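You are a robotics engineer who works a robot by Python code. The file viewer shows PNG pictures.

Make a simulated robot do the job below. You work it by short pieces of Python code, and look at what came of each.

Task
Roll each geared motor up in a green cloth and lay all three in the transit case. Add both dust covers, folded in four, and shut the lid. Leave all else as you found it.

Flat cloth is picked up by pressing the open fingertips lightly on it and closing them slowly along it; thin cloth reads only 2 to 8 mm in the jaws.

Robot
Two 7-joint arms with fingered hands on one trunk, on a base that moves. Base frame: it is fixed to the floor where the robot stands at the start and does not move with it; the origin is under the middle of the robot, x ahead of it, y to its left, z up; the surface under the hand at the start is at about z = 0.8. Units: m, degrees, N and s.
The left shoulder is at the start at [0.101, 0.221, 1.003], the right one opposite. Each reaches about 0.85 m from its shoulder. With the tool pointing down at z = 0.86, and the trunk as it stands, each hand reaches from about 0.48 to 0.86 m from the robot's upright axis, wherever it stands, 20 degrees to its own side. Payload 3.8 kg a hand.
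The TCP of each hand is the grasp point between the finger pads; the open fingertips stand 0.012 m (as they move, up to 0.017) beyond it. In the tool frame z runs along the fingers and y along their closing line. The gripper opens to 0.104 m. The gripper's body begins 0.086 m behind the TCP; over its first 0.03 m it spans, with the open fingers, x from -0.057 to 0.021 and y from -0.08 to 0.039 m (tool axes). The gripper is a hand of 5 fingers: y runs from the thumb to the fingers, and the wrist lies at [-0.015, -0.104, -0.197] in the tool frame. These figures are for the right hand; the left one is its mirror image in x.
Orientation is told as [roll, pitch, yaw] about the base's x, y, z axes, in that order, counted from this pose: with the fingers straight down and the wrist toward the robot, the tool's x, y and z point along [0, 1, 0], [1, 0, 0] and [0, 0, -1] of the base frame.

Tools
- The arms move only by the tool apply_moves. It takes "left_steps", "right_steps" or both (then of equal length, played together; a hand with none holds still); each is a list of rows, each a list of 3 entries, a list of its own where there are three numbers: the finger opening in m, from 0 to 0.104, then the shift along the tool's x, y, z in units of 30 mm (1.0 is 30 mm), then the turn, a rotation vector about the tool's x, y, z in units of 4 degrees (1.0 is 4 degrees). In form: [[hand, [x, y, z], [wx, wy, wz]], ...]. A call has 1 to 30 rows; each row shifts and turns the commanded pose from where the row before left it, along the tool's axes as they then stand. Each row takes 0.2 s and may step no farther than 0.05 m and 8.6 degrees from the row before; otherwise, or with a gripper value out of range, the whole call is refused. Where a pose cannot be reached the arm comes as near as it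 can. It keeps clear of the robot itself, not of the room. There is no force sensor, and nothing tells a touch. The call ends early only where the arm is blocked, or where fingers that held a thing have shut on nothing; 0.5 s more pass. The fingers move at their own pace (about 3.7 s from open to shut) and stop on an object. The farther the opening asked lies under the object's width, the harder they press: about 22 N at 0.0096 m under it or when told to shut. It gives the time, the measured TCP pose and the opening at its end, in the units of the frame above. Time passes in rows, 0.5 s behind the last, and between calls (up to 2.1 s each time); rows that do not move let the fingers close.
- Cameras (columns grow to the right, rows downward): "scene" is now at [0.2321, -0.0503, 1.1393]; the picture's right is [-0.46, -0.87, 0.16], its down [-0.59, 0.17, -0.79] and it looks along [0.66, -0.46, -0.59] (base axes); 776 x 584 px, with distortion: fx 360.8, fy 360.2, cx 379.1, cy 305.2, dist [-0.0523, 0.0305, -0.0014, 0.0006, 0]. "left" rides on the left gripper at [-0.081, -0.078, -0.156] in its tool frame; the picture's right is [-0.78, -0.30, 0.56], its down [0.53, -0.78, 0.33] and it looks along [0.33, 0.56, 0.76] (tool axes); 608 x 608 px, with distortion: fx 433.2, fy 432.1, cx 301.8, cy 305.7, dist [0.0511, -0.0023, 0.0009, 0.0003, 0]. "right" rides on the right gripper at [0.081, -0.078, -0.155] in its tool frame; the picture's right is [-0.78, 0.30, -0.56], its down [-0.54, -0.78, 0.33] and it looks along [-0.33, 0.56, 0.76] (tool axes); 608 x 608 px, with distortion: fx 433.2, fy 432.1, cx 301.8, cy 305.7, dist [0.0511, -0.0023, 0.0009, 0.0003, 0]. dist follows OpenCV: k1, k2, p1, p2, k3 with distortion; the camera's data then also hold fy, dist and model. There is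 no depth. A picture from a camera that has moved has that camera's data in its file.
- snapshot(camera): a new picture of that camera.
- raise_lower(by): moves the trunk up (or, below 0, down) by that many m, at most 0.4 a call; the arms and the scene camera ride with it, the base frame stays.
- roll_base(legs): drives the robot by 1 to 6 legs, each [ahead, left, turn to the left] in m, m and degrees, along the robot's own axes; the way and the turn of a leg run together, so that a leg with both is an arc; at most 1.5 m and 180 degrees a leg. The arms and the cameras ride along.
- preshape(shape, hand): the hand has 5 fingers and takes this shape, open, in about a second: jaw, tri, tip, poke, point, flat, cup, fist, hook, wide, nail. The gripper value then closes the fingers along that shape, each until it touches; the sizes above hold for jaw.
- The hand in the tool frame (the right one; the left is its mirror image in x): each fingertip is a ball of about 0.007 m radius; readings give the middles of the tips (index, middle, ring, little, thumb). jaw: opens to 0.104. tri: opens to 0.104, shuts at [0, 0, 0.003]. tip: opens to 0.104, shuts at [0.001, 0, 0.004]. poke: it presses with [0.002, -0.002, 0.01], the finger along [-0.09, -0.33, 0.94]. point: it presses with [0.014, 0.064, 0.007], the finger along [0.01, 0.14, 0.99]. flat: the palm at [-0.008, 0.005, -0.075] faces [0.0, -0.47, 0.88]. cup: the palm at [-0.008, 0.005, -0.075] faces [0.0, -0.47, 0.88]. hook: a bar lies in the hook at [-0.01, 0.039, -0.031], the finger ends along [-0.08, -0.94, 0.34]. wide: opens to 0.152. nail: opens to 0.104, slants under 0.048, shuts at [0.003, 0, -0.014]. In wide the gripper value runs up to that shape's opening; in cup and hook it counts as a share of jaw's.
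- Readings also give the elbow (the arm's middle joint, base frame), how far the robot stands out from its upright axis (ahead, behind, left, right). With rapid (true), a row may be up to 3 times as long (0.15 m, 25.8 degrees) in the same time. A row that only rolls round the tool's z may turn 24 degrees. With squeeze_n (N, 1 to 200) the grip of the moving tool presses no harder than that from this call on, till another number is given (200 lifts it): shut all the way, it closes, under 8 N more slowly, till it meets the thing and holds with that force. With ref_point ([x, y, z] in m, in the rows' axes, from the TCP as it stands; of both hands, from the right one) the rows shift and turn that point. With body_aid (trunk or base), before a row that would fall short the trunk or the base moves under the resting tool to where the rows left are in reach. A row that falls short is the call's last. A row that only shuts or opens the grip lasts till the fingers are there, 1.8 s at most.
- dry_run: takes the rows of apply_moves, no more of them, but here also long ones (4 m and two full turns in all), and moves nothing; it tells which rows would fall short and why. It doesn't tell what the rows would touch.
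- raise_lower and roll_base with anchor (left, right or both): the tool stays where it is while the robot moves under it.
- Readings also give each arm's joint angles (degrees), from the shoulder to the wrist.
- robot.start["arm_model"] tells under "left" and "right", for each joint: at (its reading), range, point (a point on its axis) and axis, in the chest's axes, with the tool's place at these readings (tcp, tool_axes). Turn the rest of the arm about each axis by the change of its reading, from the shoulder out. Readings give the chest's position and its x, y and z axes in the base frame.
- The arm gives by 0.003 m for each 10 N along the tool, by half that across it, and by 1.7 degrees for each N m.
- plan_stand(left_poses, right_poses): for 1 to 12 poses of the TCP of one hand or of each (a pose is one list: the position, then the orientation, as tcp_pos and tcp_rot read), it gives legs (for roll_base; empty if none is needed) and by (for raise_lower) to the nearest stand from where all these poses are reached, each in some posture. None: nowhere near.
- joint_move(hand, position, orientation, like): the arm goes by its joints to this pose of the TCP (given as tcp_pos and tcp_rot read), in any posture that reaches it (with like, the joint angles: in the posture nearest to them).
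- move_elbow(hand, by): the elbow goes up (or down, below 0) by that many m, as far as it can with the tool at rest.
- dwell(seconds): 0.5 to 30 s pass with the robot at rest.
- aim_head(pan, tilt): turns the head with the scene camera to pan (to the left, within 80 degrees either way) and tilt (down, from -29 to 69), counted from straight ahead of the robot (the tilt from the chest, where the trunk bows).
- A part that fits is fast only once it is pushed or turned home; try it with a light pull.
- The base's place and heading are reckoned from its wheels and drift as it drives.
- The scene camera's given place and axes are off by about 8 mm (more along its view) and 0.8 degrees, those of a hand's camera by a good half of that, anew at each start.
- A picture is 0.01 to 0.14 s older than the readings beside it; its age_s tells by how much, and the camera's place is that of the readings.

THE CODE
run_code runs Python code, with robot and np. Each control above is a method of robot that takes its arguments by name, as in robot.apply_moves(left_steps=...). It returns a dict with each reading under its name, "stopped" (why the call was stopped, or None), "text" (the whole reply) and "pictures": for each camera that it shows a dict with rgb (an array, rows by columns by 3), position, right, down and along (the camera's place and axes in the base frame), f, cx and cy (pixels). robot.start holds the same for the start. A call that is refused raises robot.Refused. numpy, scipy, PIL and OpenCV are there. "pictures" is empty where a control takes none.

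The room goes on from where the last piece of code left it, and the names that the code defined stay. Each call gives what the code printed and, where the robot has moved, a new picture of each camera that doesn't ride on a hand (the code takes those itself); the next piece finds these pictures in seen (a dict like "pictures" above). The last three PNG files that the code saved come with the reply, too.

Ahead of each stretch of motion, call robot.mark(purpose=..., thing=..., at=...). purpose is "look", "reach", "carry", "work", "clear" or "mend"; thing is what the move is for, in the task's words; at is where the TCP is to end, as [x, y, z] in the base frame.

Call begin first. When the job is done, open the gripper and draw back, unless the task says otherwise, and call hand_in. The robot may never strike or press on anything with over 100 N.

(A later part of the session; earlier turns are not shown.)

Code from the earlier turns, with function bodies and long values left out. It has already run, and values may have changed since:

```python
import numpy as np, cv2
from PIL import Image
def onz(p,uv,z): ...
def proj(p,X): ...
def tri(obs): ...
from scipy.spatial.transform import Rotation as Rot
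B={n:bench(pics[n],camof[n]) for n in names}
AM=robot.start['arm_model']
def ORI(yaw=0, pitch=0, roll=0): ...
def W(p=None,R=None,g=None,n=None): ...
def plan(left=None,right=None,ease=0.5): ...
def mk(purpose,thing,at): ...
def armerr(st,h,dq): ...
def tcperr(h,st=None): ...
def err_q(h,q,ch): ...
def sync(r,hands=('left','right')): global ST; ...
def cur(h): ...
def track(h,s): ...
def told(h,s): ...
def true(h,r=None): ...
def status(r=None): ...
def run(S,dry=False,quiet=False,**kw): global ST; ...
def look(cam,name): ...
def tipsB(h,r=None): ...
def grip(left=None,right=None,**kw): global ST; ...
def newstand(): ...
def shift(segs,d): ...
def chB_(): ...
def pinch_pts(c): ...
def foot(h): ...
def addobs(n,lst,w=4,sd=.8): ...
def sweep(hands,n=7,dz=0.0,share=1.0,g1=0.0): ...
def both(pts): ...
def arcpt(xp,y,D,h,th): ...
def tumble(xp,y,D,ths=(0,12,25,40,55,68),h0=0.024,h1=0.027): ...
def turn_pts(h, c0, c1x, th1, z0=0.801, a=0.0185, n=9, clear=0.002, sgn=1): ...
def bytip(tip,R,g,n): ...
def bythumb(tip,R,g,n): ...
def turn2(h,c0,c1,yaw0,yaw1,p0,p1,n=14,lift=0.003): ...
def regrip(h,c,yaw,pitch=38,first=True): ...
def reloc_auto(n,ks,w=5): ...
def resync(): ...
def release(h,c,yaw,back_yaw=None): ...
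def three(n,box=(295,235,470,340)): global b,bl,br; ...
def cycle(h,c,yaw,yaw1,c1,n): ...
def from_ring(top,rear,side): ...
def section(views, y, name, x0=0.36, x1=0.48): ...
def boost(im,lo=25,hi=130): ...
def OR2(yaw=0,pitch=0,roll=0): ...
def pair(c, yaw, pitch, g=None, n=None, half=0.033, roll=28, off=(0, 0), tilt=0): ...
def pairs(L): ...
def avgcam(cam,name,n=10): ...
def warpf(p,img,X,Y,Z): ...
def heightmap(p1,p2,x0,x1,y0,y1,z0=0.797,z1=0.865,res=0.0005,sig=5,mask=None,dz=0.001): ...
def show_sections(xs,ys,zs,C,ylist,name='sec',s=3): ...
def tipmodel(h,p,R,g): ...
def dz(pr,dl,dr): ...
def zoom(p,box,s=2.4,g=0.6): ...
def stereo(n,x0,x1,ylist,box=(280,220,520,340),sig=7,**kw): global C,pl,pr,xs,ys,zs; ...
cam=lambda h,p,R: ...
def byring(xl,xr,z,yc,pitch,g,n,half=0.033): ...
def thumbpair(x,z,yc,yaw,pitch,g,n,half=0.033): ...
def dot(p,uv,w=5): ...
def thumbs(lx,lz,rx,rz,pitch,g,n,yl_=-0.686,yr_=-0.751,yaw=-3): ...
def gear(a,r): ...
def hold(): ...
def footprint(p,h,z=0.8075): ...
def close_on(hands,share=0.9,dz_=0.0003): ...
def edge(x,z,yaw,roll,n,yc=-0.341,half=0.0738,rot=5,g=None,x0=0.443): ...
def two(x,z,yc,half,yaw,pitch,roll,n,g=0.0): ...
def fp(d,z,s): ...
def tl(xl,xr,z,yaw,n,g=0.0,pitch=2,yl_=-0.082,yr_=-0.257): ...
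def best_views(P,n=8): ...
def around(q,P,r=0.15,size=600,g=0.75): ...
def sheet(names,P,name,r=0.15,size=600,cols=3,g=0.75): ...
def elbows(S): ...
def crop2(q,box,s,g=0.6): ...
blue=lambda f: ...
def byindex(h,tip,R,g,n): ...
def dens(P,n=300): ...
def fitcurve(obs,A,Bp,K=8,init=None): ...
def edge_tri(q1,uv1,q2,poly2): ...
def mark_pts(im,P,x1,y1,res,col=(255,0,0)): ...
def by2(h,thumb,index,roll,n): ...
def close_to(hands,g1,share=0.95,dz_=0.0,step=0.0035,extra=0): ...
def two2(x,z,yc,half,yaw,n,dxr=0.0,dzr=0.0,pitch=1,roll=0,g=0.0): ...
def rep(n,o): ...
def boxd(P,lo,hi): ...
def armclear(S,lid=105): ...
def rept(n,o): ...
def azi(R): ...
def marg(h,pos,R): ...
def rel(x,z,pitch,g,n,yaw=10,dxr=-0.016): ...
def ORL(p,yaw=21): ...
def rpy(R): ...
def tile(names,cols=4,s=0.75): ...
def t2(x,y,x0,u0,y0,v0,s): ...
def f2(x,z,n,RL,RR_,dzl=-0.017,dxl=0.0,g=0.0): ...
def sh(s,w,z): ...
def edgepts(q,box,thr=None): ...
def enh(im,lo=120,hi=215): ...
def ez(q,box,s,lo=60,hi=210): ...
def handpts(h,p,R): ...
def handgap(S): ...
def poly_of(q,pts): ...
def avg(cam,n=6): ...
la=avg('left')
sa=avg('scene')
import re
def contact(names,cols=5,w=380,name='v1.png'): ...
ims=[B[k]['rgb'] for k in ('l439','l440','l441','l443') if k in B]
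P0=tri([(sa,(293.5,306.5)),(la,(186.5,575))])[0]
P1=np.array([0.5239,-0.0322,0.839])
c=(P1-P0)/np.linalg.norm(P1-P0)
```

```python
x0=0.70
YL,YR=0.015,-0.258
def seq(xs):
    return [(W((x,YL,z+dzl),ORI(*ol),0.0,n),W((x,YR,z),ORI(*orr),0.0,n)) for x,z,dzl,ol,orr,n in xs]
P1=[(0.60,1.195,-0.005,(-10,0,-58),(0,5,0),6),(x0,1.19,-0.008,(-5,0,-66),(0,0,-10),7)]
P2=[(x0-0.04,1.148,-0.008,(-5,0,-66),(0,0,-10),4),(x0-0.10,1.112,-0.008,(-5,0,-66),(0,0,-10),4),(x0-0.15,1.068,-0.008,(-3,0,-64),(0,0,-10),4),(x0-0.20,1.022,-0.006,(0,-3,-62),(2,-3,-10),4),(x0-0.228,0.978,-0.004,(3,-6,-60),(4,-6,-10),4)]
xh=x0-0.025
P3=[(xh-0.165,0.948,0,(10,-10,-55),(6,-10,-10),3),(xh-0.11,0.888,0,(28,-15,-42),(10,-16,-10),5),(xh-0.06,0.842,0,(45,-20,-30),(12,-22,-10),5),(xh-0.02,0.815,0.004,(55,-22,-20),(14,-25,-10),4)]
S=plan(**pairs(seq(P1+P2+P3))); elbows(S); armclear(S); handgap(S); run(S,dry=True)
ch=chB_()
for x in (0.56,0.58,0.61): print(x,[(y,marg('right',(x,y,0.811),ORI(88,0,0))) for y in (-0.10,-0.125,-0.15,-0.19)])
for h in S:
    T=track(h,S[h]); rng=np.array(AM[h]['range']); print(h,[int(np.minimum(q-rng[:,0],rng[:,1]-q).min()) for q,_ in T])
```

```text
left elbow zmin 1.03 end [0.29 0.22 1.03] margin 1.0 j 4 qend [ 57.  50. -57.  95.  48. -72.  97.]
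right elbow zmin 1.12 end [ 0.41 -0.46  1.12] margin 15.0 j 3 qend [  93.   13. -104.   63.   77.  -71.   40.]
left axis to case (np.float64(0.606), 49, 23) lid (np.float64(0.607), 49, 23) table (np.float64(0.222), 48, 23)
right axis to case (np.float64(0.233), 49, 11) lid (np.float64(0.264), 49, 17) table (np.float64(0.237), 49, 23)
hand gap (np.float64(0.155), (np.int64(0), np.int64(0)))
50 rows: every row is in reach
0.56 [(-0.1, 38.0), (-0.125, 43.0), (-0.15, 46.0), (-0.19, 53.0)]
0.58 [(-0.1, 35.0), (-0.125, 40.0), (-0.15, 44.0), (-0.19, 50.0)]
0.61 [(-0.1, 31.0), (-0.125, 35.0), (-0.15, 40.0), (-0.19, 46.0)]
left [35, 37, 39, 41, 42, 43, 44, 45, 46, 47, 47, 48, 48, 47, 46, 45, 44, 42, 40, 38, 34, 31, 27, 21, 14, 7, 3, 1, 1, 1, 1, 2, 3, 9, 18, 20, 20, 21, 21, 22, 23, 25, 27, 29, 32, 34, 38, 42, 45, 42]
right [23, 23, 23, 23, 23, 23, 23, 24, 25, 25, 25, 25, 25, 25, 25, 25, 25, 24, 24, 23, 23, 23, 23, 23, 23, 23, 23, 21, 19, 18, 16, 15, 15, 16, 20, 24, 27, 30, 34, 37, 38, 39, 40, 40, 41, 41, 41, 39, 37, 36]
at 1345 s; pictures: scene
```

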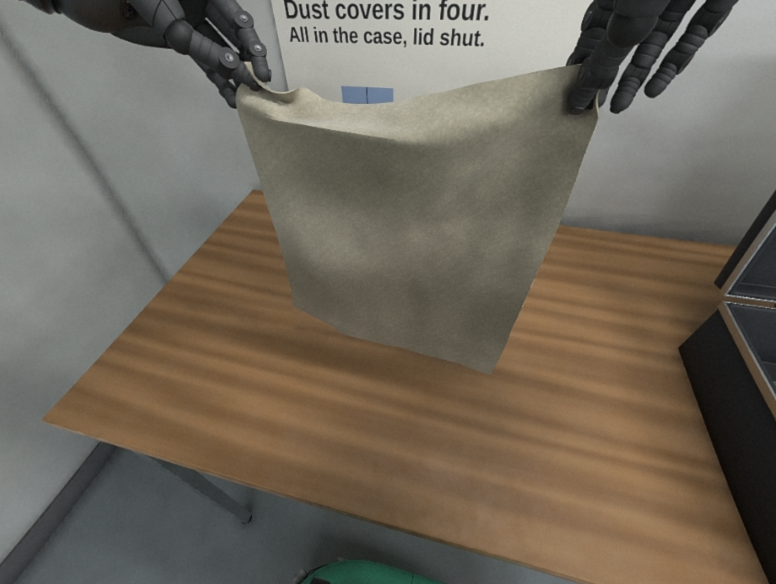

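```python
x0=0.73; xh=x0-0.025
P1=[(0.60,1.195,-0.005,(-11,0,-57),(0,5,2),6),(x0,1.19,-0.008,(-5,-4,-66),(0,-3,-8),10)]
P2=[(x0-0.04,1.148,-0.008,(-5,-5,-66),(0,-4,-8),4),(x0-0.10,1.112,-0.008,(-5,-8,-66),(0,-5,-8),4),(x0-0.15,1.068,-0.008,(-5,-11,-64),(0,-6,-8),4),(x0-0.20,1.022,-0.006,(-3,-14,-62),(2,-8,-8),4),(x0-0.228,0.978,-0.004,(0,-16,-60),(4,-10,-8),4)]
P3=[(xh-0.165,0.948,0,(8,-18,-55),(6,-13,-8),3),(xh-0.11,0.888,0,(28,-20,-42),(10,-18,-9),5),(xh-0.06,0.842,0,(45,-22,-30),(12,-22,-10),5),(xh-0.02,0.815,0.004,(55,-22,-20),(14,-25,-10),4)]
S=plan(**pairs(seq(P1+P2+P3)))
for h in S:
    T=track(h,S[h]); rng=np.array(AM[h]['range']); print(h,[int(np.minimum(q-rng[:,0],rng[:,1]-q).min()) for q,_ in T])
S=plan(**pairs(seq(P1)))
if run(S,dry=True):
    mk('work','dust cover (beige): first fold',(x0,YR,1.19)); run(S); robot.dwell(seconds=1.5)
    s=look('scene','s470'); l=look('left','l470'); r_=look('right','r470')
    Image.fromarray(np.hstack([l['rgb'],r_['rgb']])).save('v1.png'); Image.fromarray(ez(s,(270,20,580,300),4,30,200)).save('v2.png')
```

```text
left [35, 37, 40, 41, 42, 43, 44, 45, 46, 45, 44, 43, 43, 42, 42, 42, 43, 44, 46, 46, 45, 43, 41, 40, 39, 37, 36, 35, 33, 31, 28, 26, 23, 19, 16, 16, 21, 32, 34, 33, 33, 33, 33, 34, 35, 37, 38, 40, 43, 46, 46, 43, 40]
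right [23, 23, 23, 24, 24, 24, 25, 25, 25, 26, 26, 27, 27, 27, 27, 27, 26, 26, 26, 26, 25, 25, 24, 24, 24, 24, 24, 24, 24, 24, 25, 25, 26, 24, 23, 22, 24, 28, 32, 34, 35, 36, 37, 39, 39, 40, 41, 41, 40, 38, 35, 32, 30]
16 rows: every row is in reach
left B [0.7299 0.0131 1.1828] lag [-0.1 -2.   0.9] ang 0.3 w 0.0003 q [ 87  43 -45  55 117 -71  22] elb [0.35 0.2  1.13]
right B [ 0.7311 -0.2592  1.19  ] lag [ 0.9 -1.2 -0.3] ang 0.3 w 0.0 q [120   8 -85  46  74 -88  35] elb [ 0.39 -0.44  1.27]
t 1348.5 stopped None
at 1351 s; pictures: scene, r470.png, v1.png, v2.png
```

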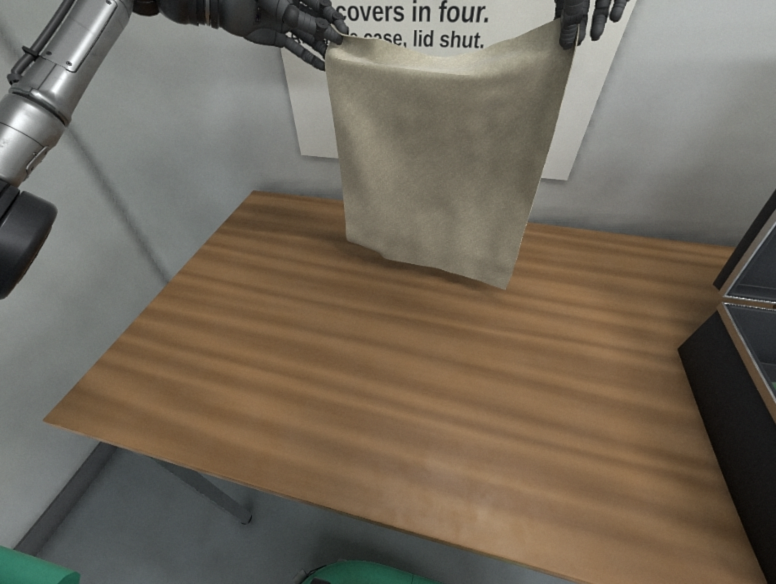

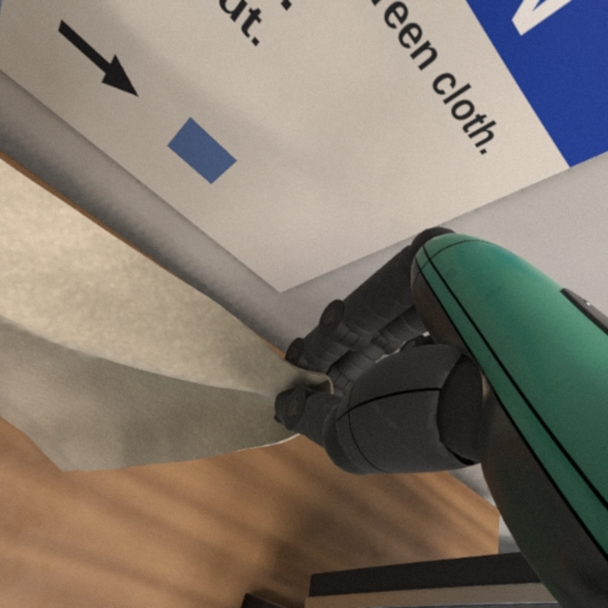

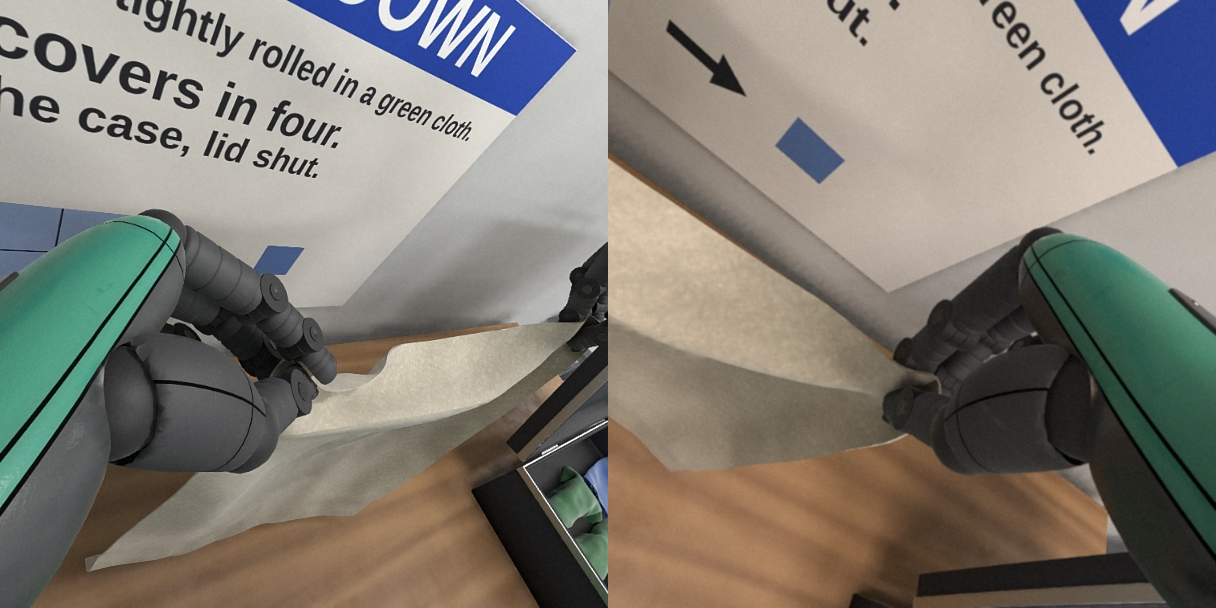

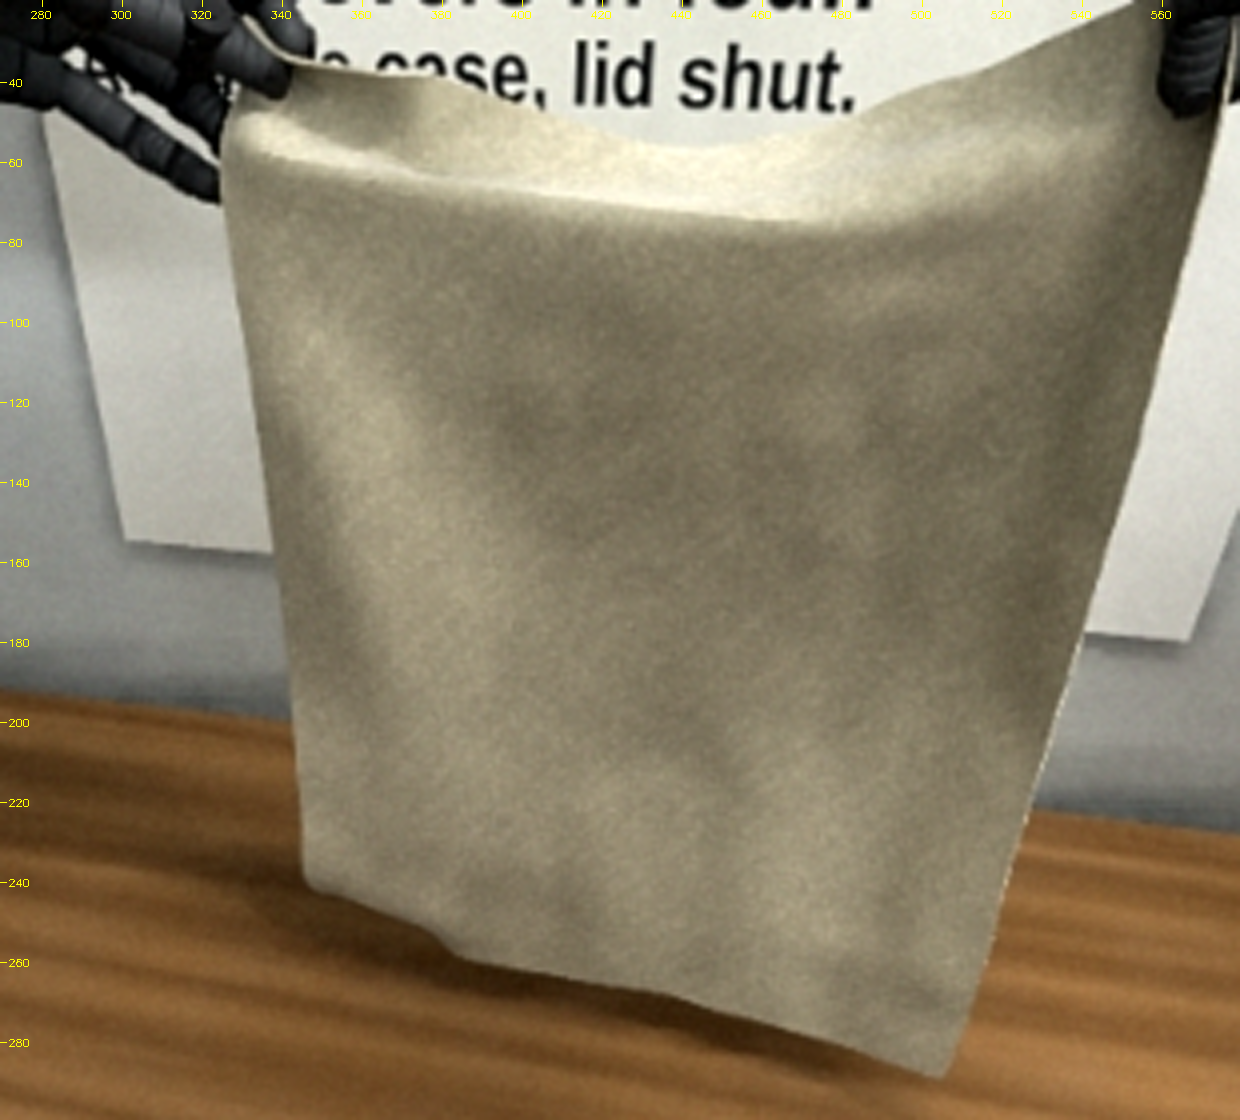

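```python
sa=avg('scene'); la=avg('left'); ra=avg('right')
Image.fromarray(ez(la,(260,270,608,470),4,30,220)).save('v1.png')
Image.fromarray(ez(sa,(310,5,590,95),5,30,200)).save('v2.png')
Image.fromarray(np.hstack([ez(la,(70,470,230,590),5,40,200),ez(ra,(0,380,160,500),5,40,200)])).save('v3.png')
```

```text
at 1351 s; pictures: v1.png, v2.png, v3.png
```

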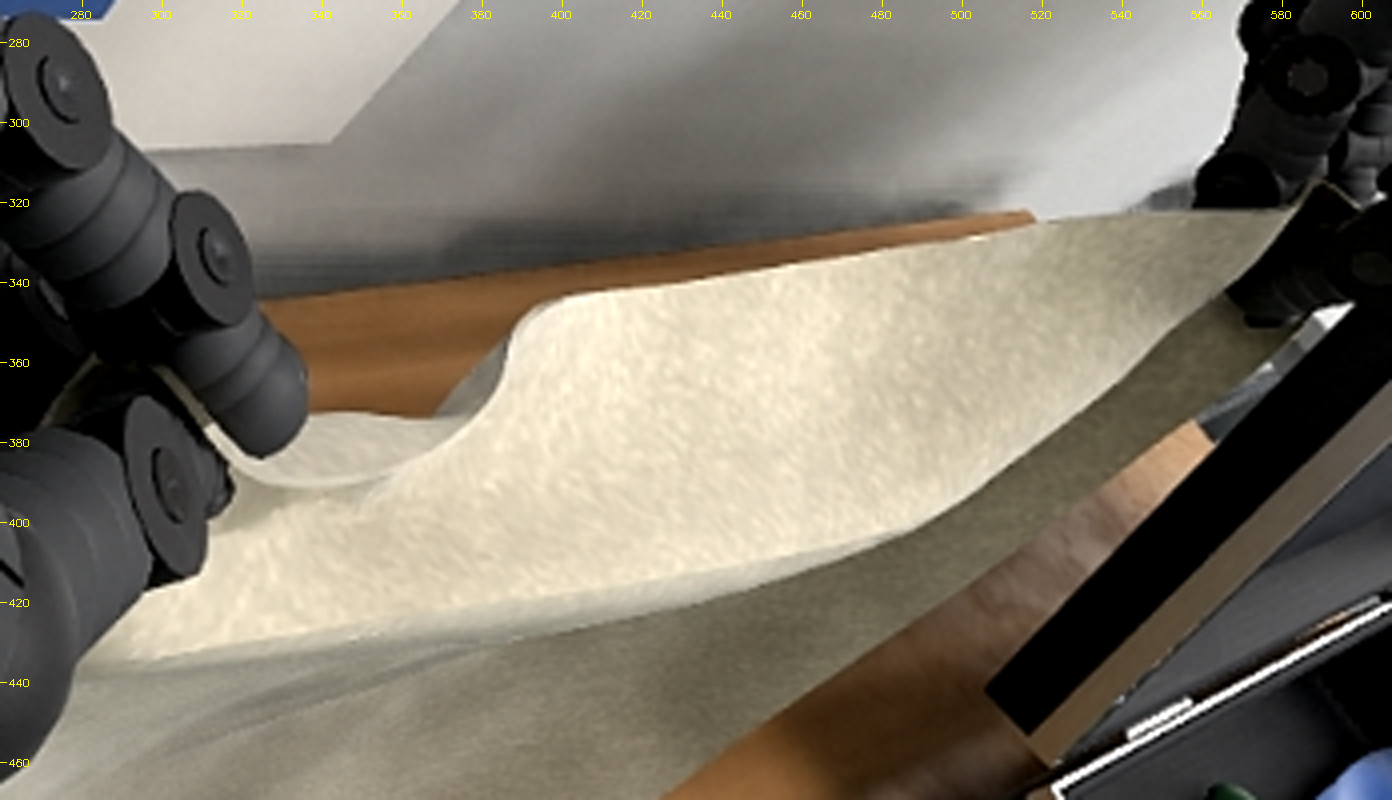

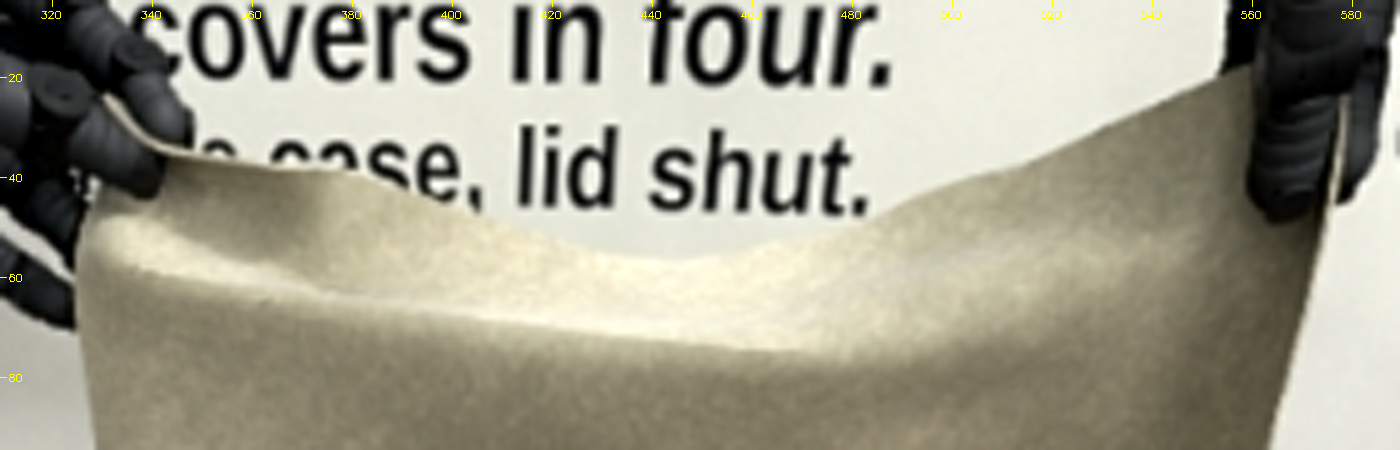

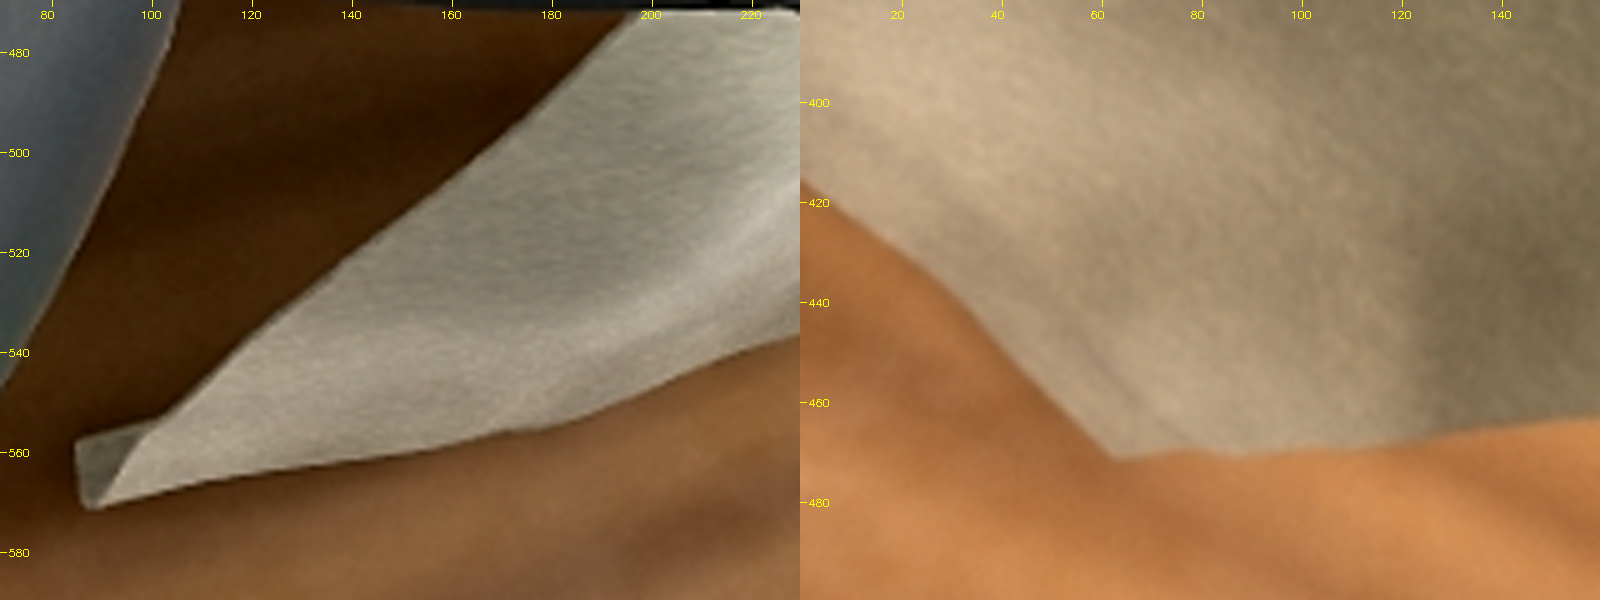

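```python
edgeL=[(300,362),(310,374),(322,387),(338,392),(355,389),(372,380),(384,366),(388,351),(398,344),(430,339),(470,334),(515,326),(550,322),(582,322)]
E=[]
for uv in [(331,24),(340,33),(360,37),(378,39),(395,44),(420,52),(443,56),(465,53),(485,48),(515,37),(540,26),(558,18)]:
    X,e=edge_tri(sa,uv,la,edgeL); E.append(X); print(uv,X,e)
E=np.array(E); print('len',np.linalg.norm(np.diff(E,axis=0),axis=1).sum())
print('hem L',tri([(sa,(346,240)),(la,(89,571))]),'hem R',tri([(sa,(505,289)),(ra,(62,471))]))
hemL=[(89,571),(130,563),(180,555),(220,539),(260,524),(310,518),(360,515),(400,492),(450,450)]
for uv in [(365,247),(386,259),(410,263),(435,267)]: print(uv,edge_tri(sa,uv,la,hemL))
cr=[(285,436),(330,433),(380,429),(430,421),(487,402),(520,378),(560,346)]
for uv in [(345,61),(380,66),(420,71),(470,76),(500,74)]: print('crease',uv,edge_tri(sa,uv,la,cr))
print(tipsB('left').round(4),tipsB('right').round(4))
```

```text
(331, 24) [0.7349 0.0197 1.1947] 0.0
(340, 33) [0.7422 0.0116 1.1842] 0.0
(360, 37) [ 0.727  -0.0198  1.1834] 0.3
(378, 39) [ 0.7348 -0.0406  1.1801] 0.7
(395, 44) [ 0.7466 -0.0597  1.1731] 0.3
(420, 52) [ 0.7553 -0.0906  1.1632] 0.3
(443, 56) [ 0.7567 -0.1204  1.1594] 0.0
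(465, 53) [ 0.7539 -0.1479  1.164 ] 0.7
(485, 48) [ 0.7509 -0.1716  1.1709] 0.7
(515, 37) [ 0.7459 -0.2038  1.1832] 0.7
(540, 26) [ 0.7379 -0.228   1.1955] 0.4
(558, 18) [ 0.733  -0.2436  1.2019] 5.3
len 0.2932528123404407
hem L (array([0.74  , 0.0361, 0.8509]), [array([ 0.6, -0.2]), array([-1.2,  1.4])]) hem R (array([ 0.6876, -0.2687,  0.8355]), [array([-0.3,  0. ]), array([0.5, 0.2])])
(365, 247) (array([ 0.7335, -0.003 ,  0.8448]), np.float64(0.2))
(386, 259) (array([ 0.7261, -0.0464,  0.8287]), np.float64(0.4))
(410, 263) (array([ 0.7246, -0.0939,  0.8291]), np.float64(0.2))
(435, 267) (array([ 0.7225, -0.1416,  0.8301]), np.float64(0.8))
crease (345, 61) (array([ 7.1780e-01, -8.0000e-04,  1.1595e+00]), np.float64(0.2))
crease (380, 66) (array([ 0.7106, -0.049 ,  1.1573]), np.float64(0.3))
crease (420, 71) (array([ 0.7072, -0.0999,  1.1545]), np.float64(0.1))
crease (470, 76) (array([ 0.7096, -0.1602,  1.1512]), np.float64(0.7))
crease (500, 74) (array([ 0.7149, -0.1941,  1.153 ]), np.float64(0.8))
[[0.7342 0.0059 1.1898]
 [0.7374 0.0134 1.1707]
 [0.7344 0.0227 1.1568]
 [0.7375 0.0409 1.1481]
 [0.7337 0.0134 1.1836]] [[ 0.7343 -0.2537  1.1838]
 [ 0.7299 -0.2692  1.1899]
 [ 0.7309 -0.2872  1.194 ]
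 [ 0.7343 -0.2998  1.2073]
 [ 0.7248 -0.2592  1.1879]]
at 1351 s; pictures: none, as the robot has not moved
```

```python
YL,YR=0.020,-0.262
P2a=[(0.718,1.166,-0.013,(-5,-4,-66),(0,-2,-5),3),(0.688,1.148,-0.014,(-5,-5,-66),(0,-2,-3),4),(0.648,1.133,-0.014,(-5,-7,-66),(0,-3,-3),4),(0.605,1.106,-0.012,(-5,-9,-65),(0,-4,-3),5)]
S=plan(**pairs(seq(P2a)))
if run(S,dry=True):
    mk('work','dust cover (beige): first fold',(0.605,YR,1.106)); run(S)
    s=look('scene','s471'); l=look('left','l471'); r_=look('right','r471')
    Image.fromarray(np.hstack([l['rgb'],r_['rgb']])).save('v1.png'); Image.fromarray(ez(s,(270,90,610,330),4,30,200)).save('v2.png')
```

```text
16 rows: every row is in reach
left B [0.6055 0.0187 1.0942] lag [ 0.5 -1.5  0.4] ang 0.3 w 0.0003 q [ 60  69 -39  92 131 -60  21] elb [0.23 0.28 1.09]
right B [ 0.6058 -0.2633  1.1059] lag [ 0.7 -1.3 -0.2] ang 0.1 w 0.0 q [116  33 -86  98  76 -90  64] elb [ 0.37 -0.56  1.24]
t 1354.4 stopped None
at 1355 s; pictures: scene, r471.png, v1.png, v2.png
```

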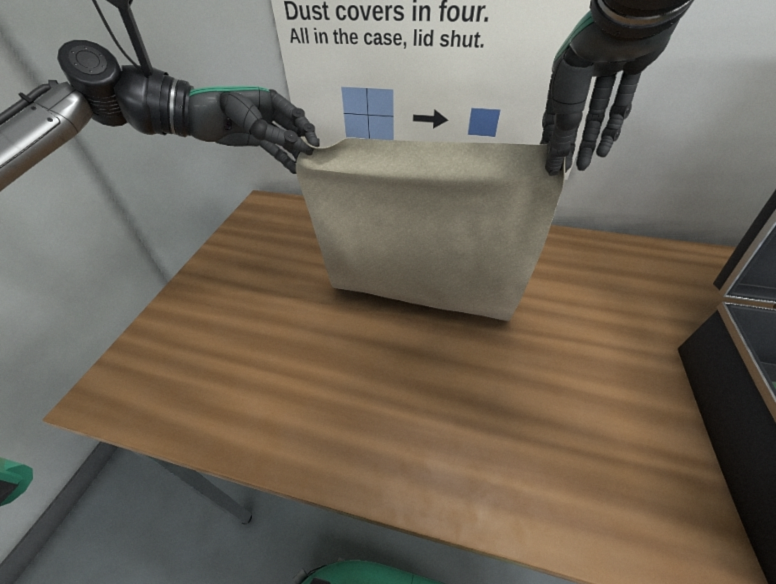

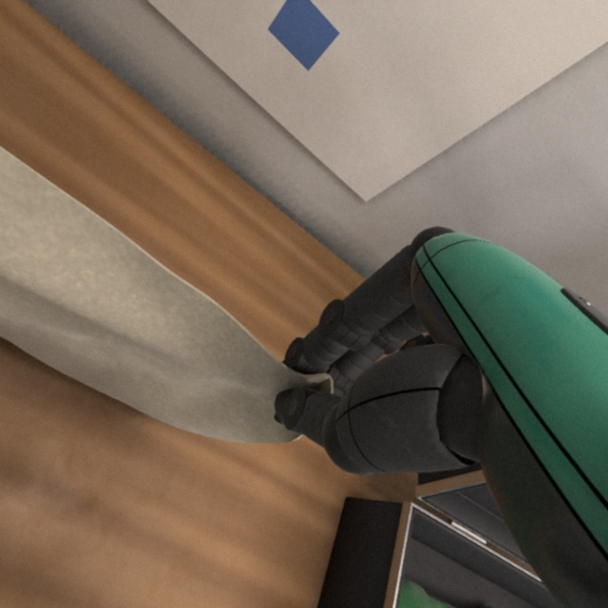

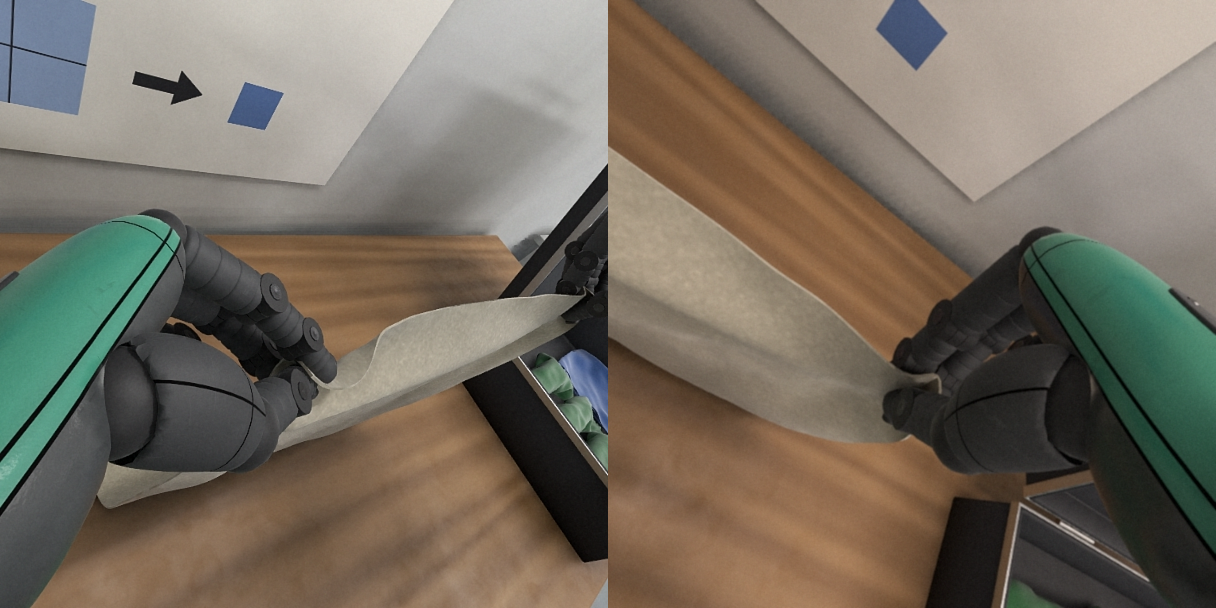

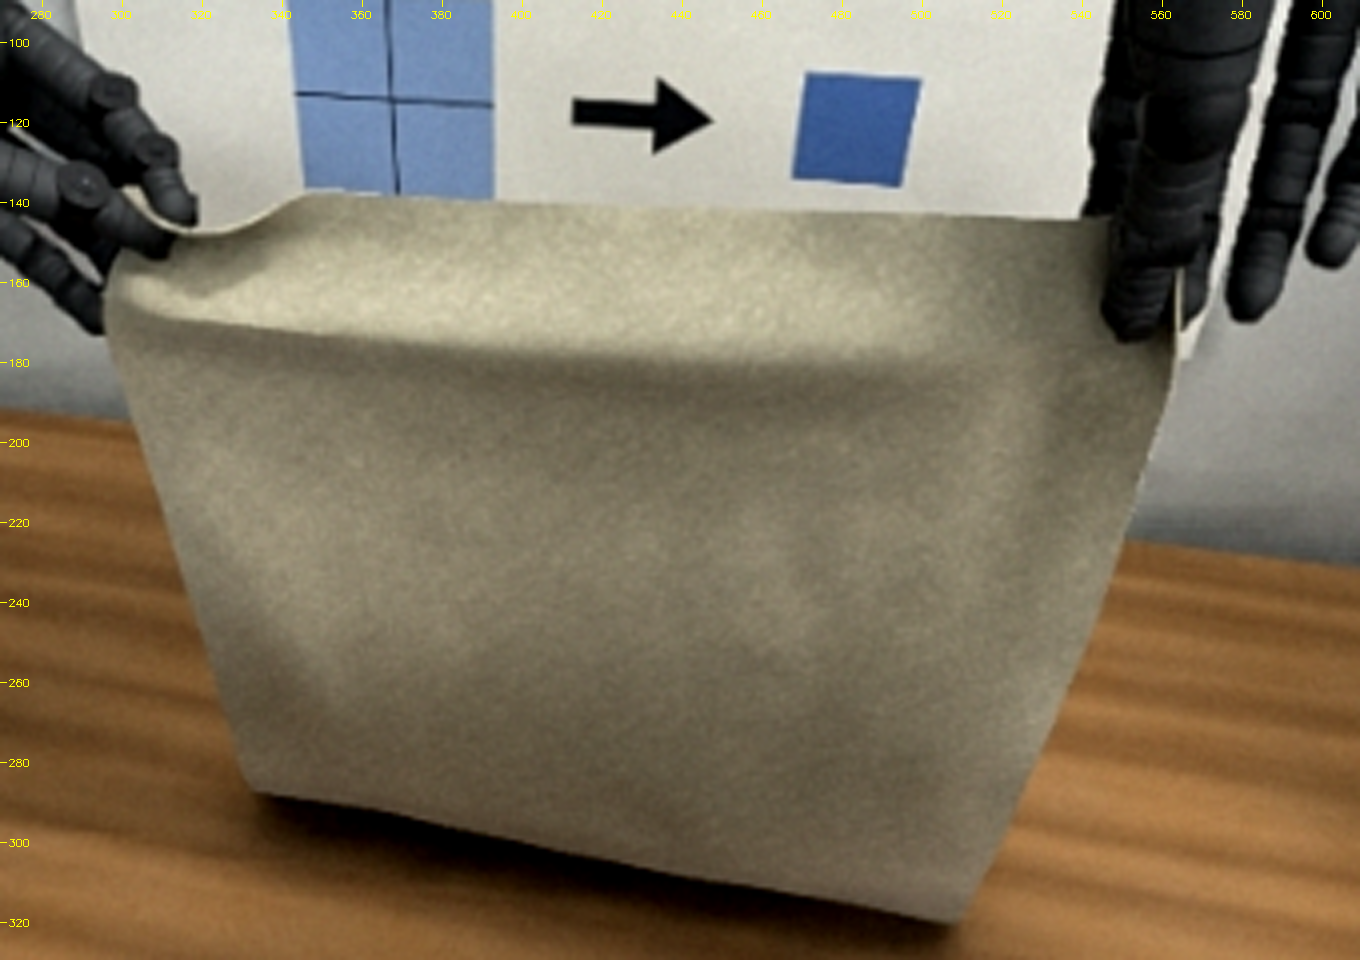

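```python
P2b=[(0.558,1.066,-0.010,(-5,-11,-64),(0,-6,-3),4),(0.518,1.022,-0.008,(-3,-14,-62),(2,-8,-4),4),(0.492,0.98,-0.005,(0,-16,-60),(4,-10,-5),4)]
S=plan(**pairs(seq(P2b))); elbows(S)
if run(S,dry=True):
    mk('work','dust cover (beige): first fold',(0.492,YR,0.98)); run(S)
    s=look('scene','s472'); l=look('left','l472'); r_=look('right','r472')
    Image.fromarray(np.hstack([l['rgb'],r_['rgb']])).save('v1.png'); Image.fromarray(ez(s,(260,200,620,440),4,30,200)).save('v2.png')
```

```text
left elbow zmin 1.09 end [0.14 0.31 1.16] margin 12.0 j 4 qend [ 32.  94. -40. 114. 152. -42.  -4.]
right elbow zmin 1.2 end [ 0.36 -0.59  1.2 ] margin 20.0 j 3 qend [110.  39. -95. 124.  72. -88.  81.]
12 rows: every row is in reach
left B [0.4922 0.0181 0.9754] lag [ 0.2 -1.8  0.4] ang 0.3 w 0.0003 q [ 35  93 -42 114 152 -43  -3] elb [0.14 0.31 1.16]
right B [ 0.4926 -0.2627  0.9801] lag [ 0.5 -0.8 -0.1] ang 0.3 w 0.0 q [107  40 -92 124  70 -90  79] elb [ 0.36 -0.59  1.19]
t 1357.9 stopped None
at 1358 s; pictures: scene, r472.png, v1.png, v2.png
```

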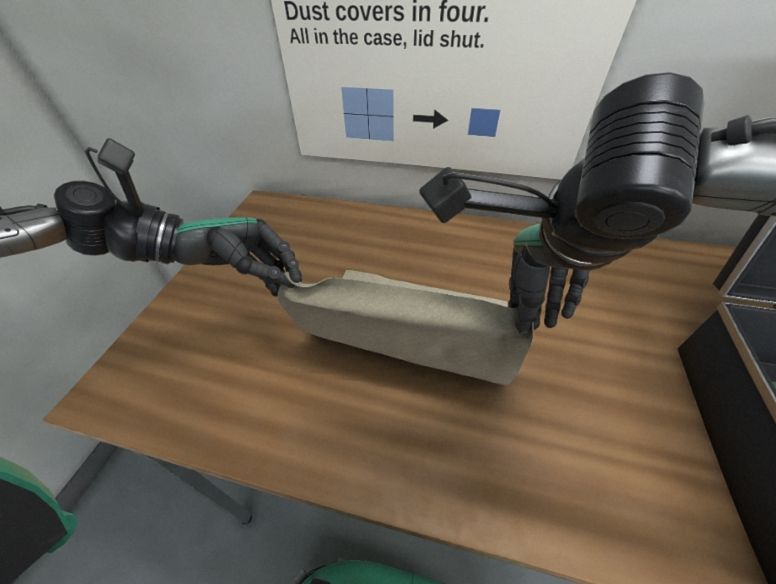

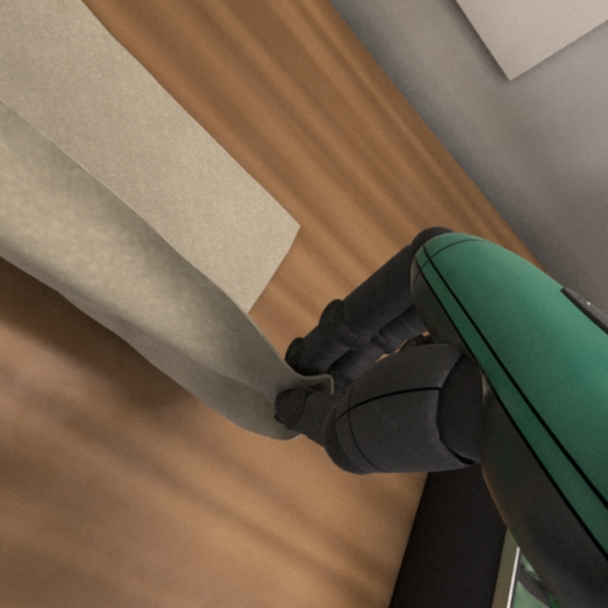

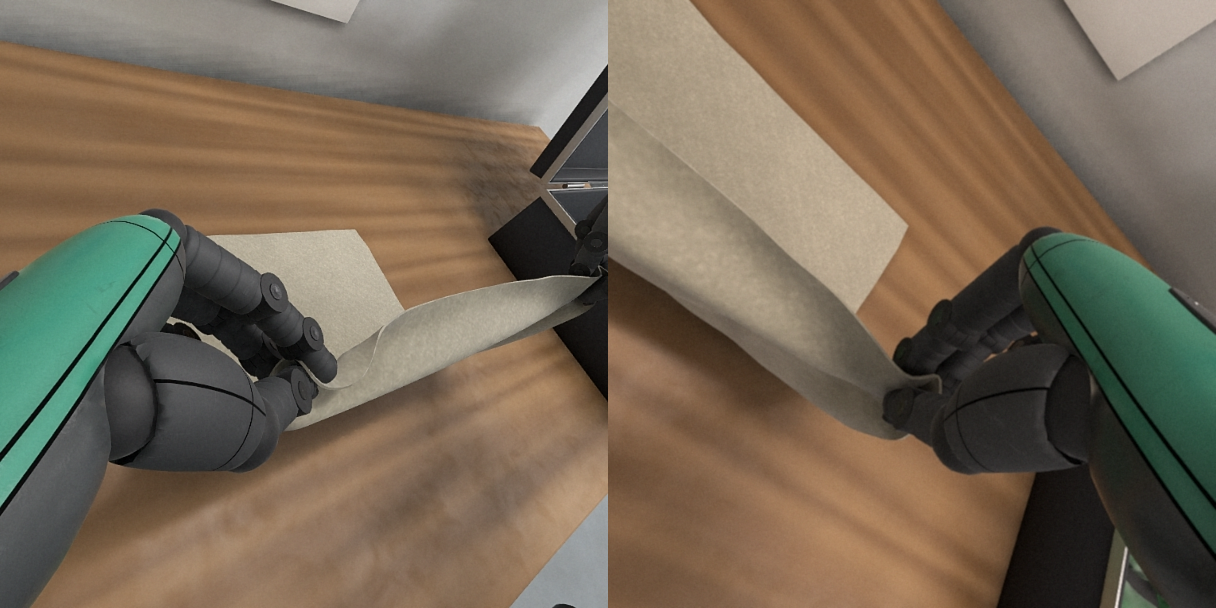

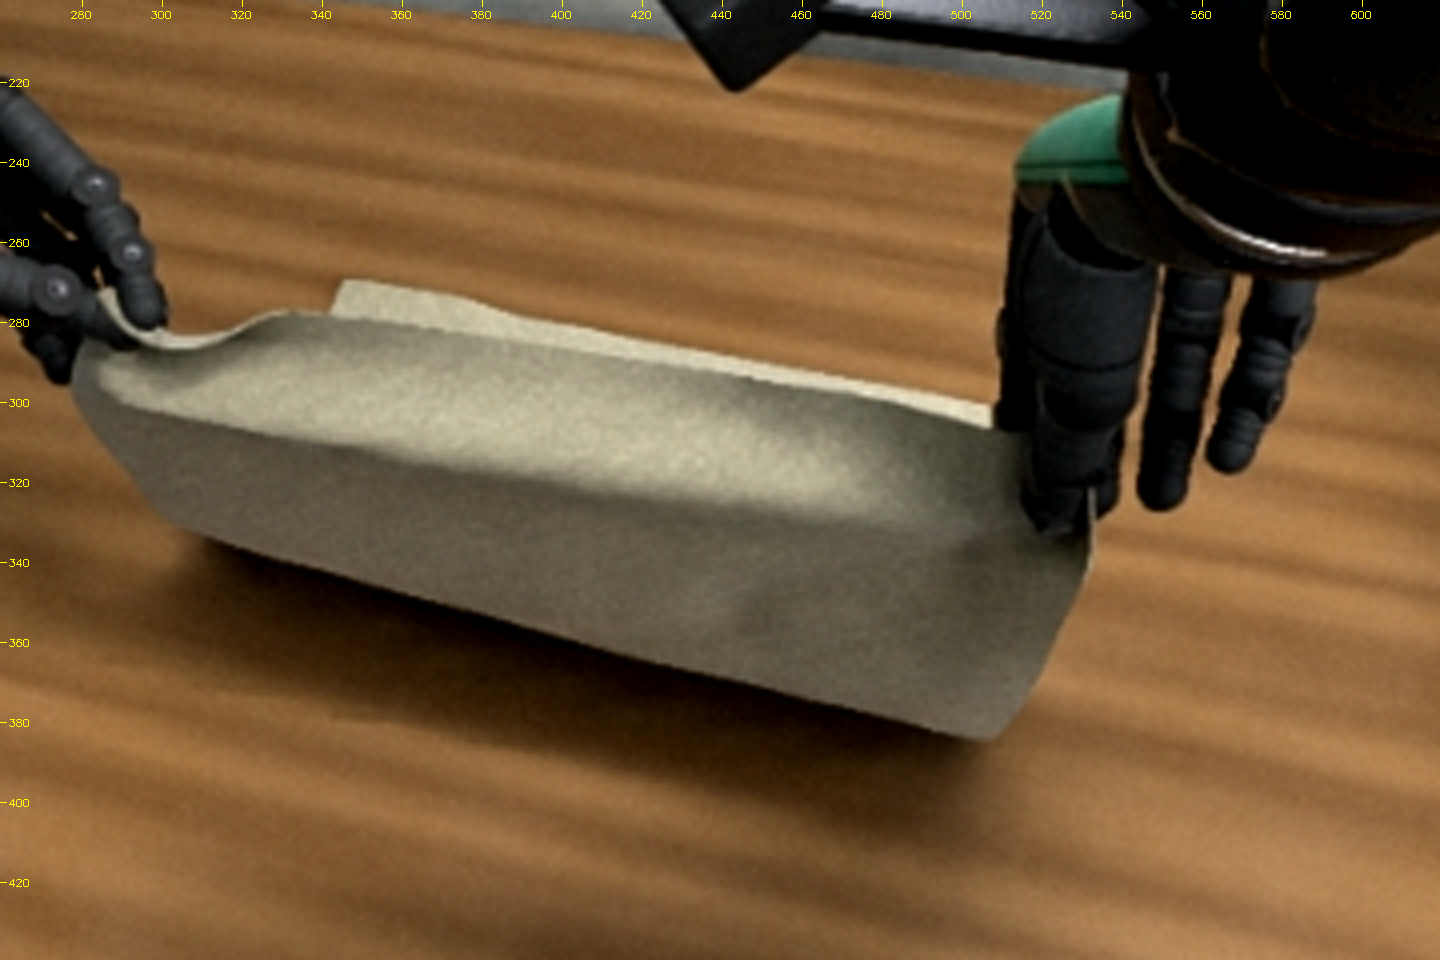

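```python
z=0.802
print('HL',onz(s,(346,269.5),z).round(4),'hem pts',[onz(s,u,z).round(3).tolist() for u in [(375,273),(390,278),(450,289),(505,300)]])
print('HR',onz(r_,(300,227),z).round(4),onz(l,(356,230),z).round(4),tri([(r_,(300,227)),(l,(356,230))]))
print('hem r',[onz(r_,u,z).round(3).tolist() for u in [(83,0),(170,98),(240,165)]],'side r',[onz(r_,u,z).round(3).tolist() for u in [(275,270),(250,312)]])
print('hem l',[onz(l,u,z).round(3).tolist() for u in [(207,235),(280,232)]],'side l',[onz(l,u,z).round(3).tolist() for u in [(380,268),(404,308)]])
print('left side',onz(s,(342,278),z).round(3))
print('near silhouette',[onz(s,u,0.82).round(3).tolist() for u in [(310,334),(400,359),(505,384)]])
Image.fromarray(np.hstack([ez(l,(230,300,420,450),4,30,220),ez(r_,(200,300,390,450),4,30,200)])).save('v1.png')
```

```text
HL [0.7071 0.0314 0.802 ] hem pts [[0.71, -0.028, 0.802], [0.703, -0.06, 0.802], [0.699, -0.176, 0.802], [0.694, -0.276, 0.802]]
HR [ 0.6913 -0.2809  0.802 ] [ 0.69   -0.2779  0.802 ] (array([ 0.6925, -0.2815,  0.7995]), [array([-0.4,  0.4]), array([-0. , -0.5])])
hem r [[0.708, -0.036, 0.802], [0.697, -0.123, 0.802], [0.696, -0.2, 0.802]] side r [[0.635, -0.282, 0.802], [0.586, -0.282, 0.802]]
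hem l [[0.702, -0.077, 0.802], [0.697, -0.164, 0.802]] side l [[0.631, -0.28, 0.802], [0.573, -0.279, 0.802]]
left side [0.682 0.031 0.802]
near silhouette [[0.527, 0.032, 0.82], [0.514, -0.122, 0.82], [0.507, -0.279, 0.82]]
at 1358 s; pictures: v1.png
```

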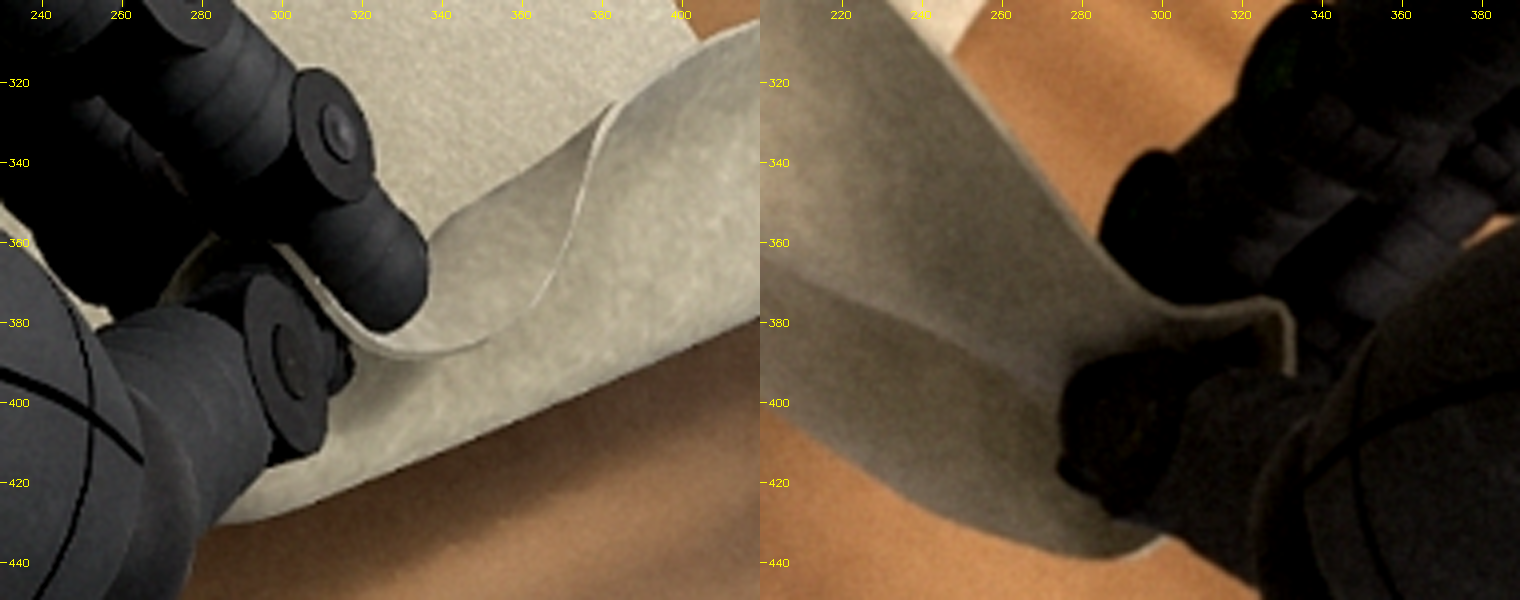

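```python
xR,xL=0.692,0.704
def fw(sv,hR,hL,ol,orr,n,yl=0.019,yr=-0.262): return (W((xL-sv,yl,0.8+hL),ORI(*ol),0.0,n),W((xR-sv,yr,0.8+hR),ORI(*orr),0.0,n))
L3=[fw(0.172,0.154,0.155,(8,-17,-55),(6,-13,-6),4),fw(0.115,0.094,0.099,(30,-19,-40),(10,-18,-8),6),fw(0.06,0.039,0.048,(54,-20,-23),(12,-22,-9),7,yl=0.018)]
S=plan(**pairs(L3)); elbows(S); handgap(S)
print([round(np.linalg.norm(a[0]-c[0]),3) for a,c in zip(S['left'],S['right'])])
if run(S,dry=True):
    mk('work','dust cover (beige): first fold',(xR-0.06,-0.262,0.839)); run(S)
    s=look('scene','s473'); l=look('left','l473'); r_=look('right','r473')
    Image.fromarray(np.hstack([l['rgb'],r_['rgb']])).save('v1.png'); Image.fromarray(ez(s,(260,200,620,440),4,30,200)).save('v2.png')
```

```text
left elbow zmin 1.04 end [0.27 0.24 1.04] margin 16.0 j 4 qend [ 55.  54. -54. 102.  47. -73.  99.]
right elbow zmin 1.13 end [ 0.41 -0.5   1.13] margin 21.0 j 3 qend [ 93.  21. -99.  77.  71. -75.  48.]
hand gap (np.float64(0.168), (np.int64(0), np.int64(0)))
[np.float64(0.282), np.float64(0.282), np.float64(0.281), np.float64(0.281), np.float64(0.281), np.float64(0.281), np.float64(0.281), np.float64(0.281), np.float64(0.281), np.float64(0.281), np.float64(0.281), np.float64(0.281), np.float64(0.281), np.float64(0.281), np.float64(0.281), np.float64(0.28), np.float64(0.28)]
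17 rows: every row is in reach
left B [0.6447 0.016  0.8483] lag [ 0.7 -2.1  0.3] ang 0.1 w 0.0003 q [ 56  54 -55 102  48 -72  99] elb [0.27 0.24 1.04]
right B [ 0.6328 -0.262   0.8385] lag [ 0.7 -0.1 -0.5] ang 0.4 w 0.0 q [  93   21 -100   77   71  -74   47] elb [ 0.41 -0.5   1.13]
t 1362.0 stopped None
at 1362 s; pictures: scene, r473.png, v1.png, v2.png
```

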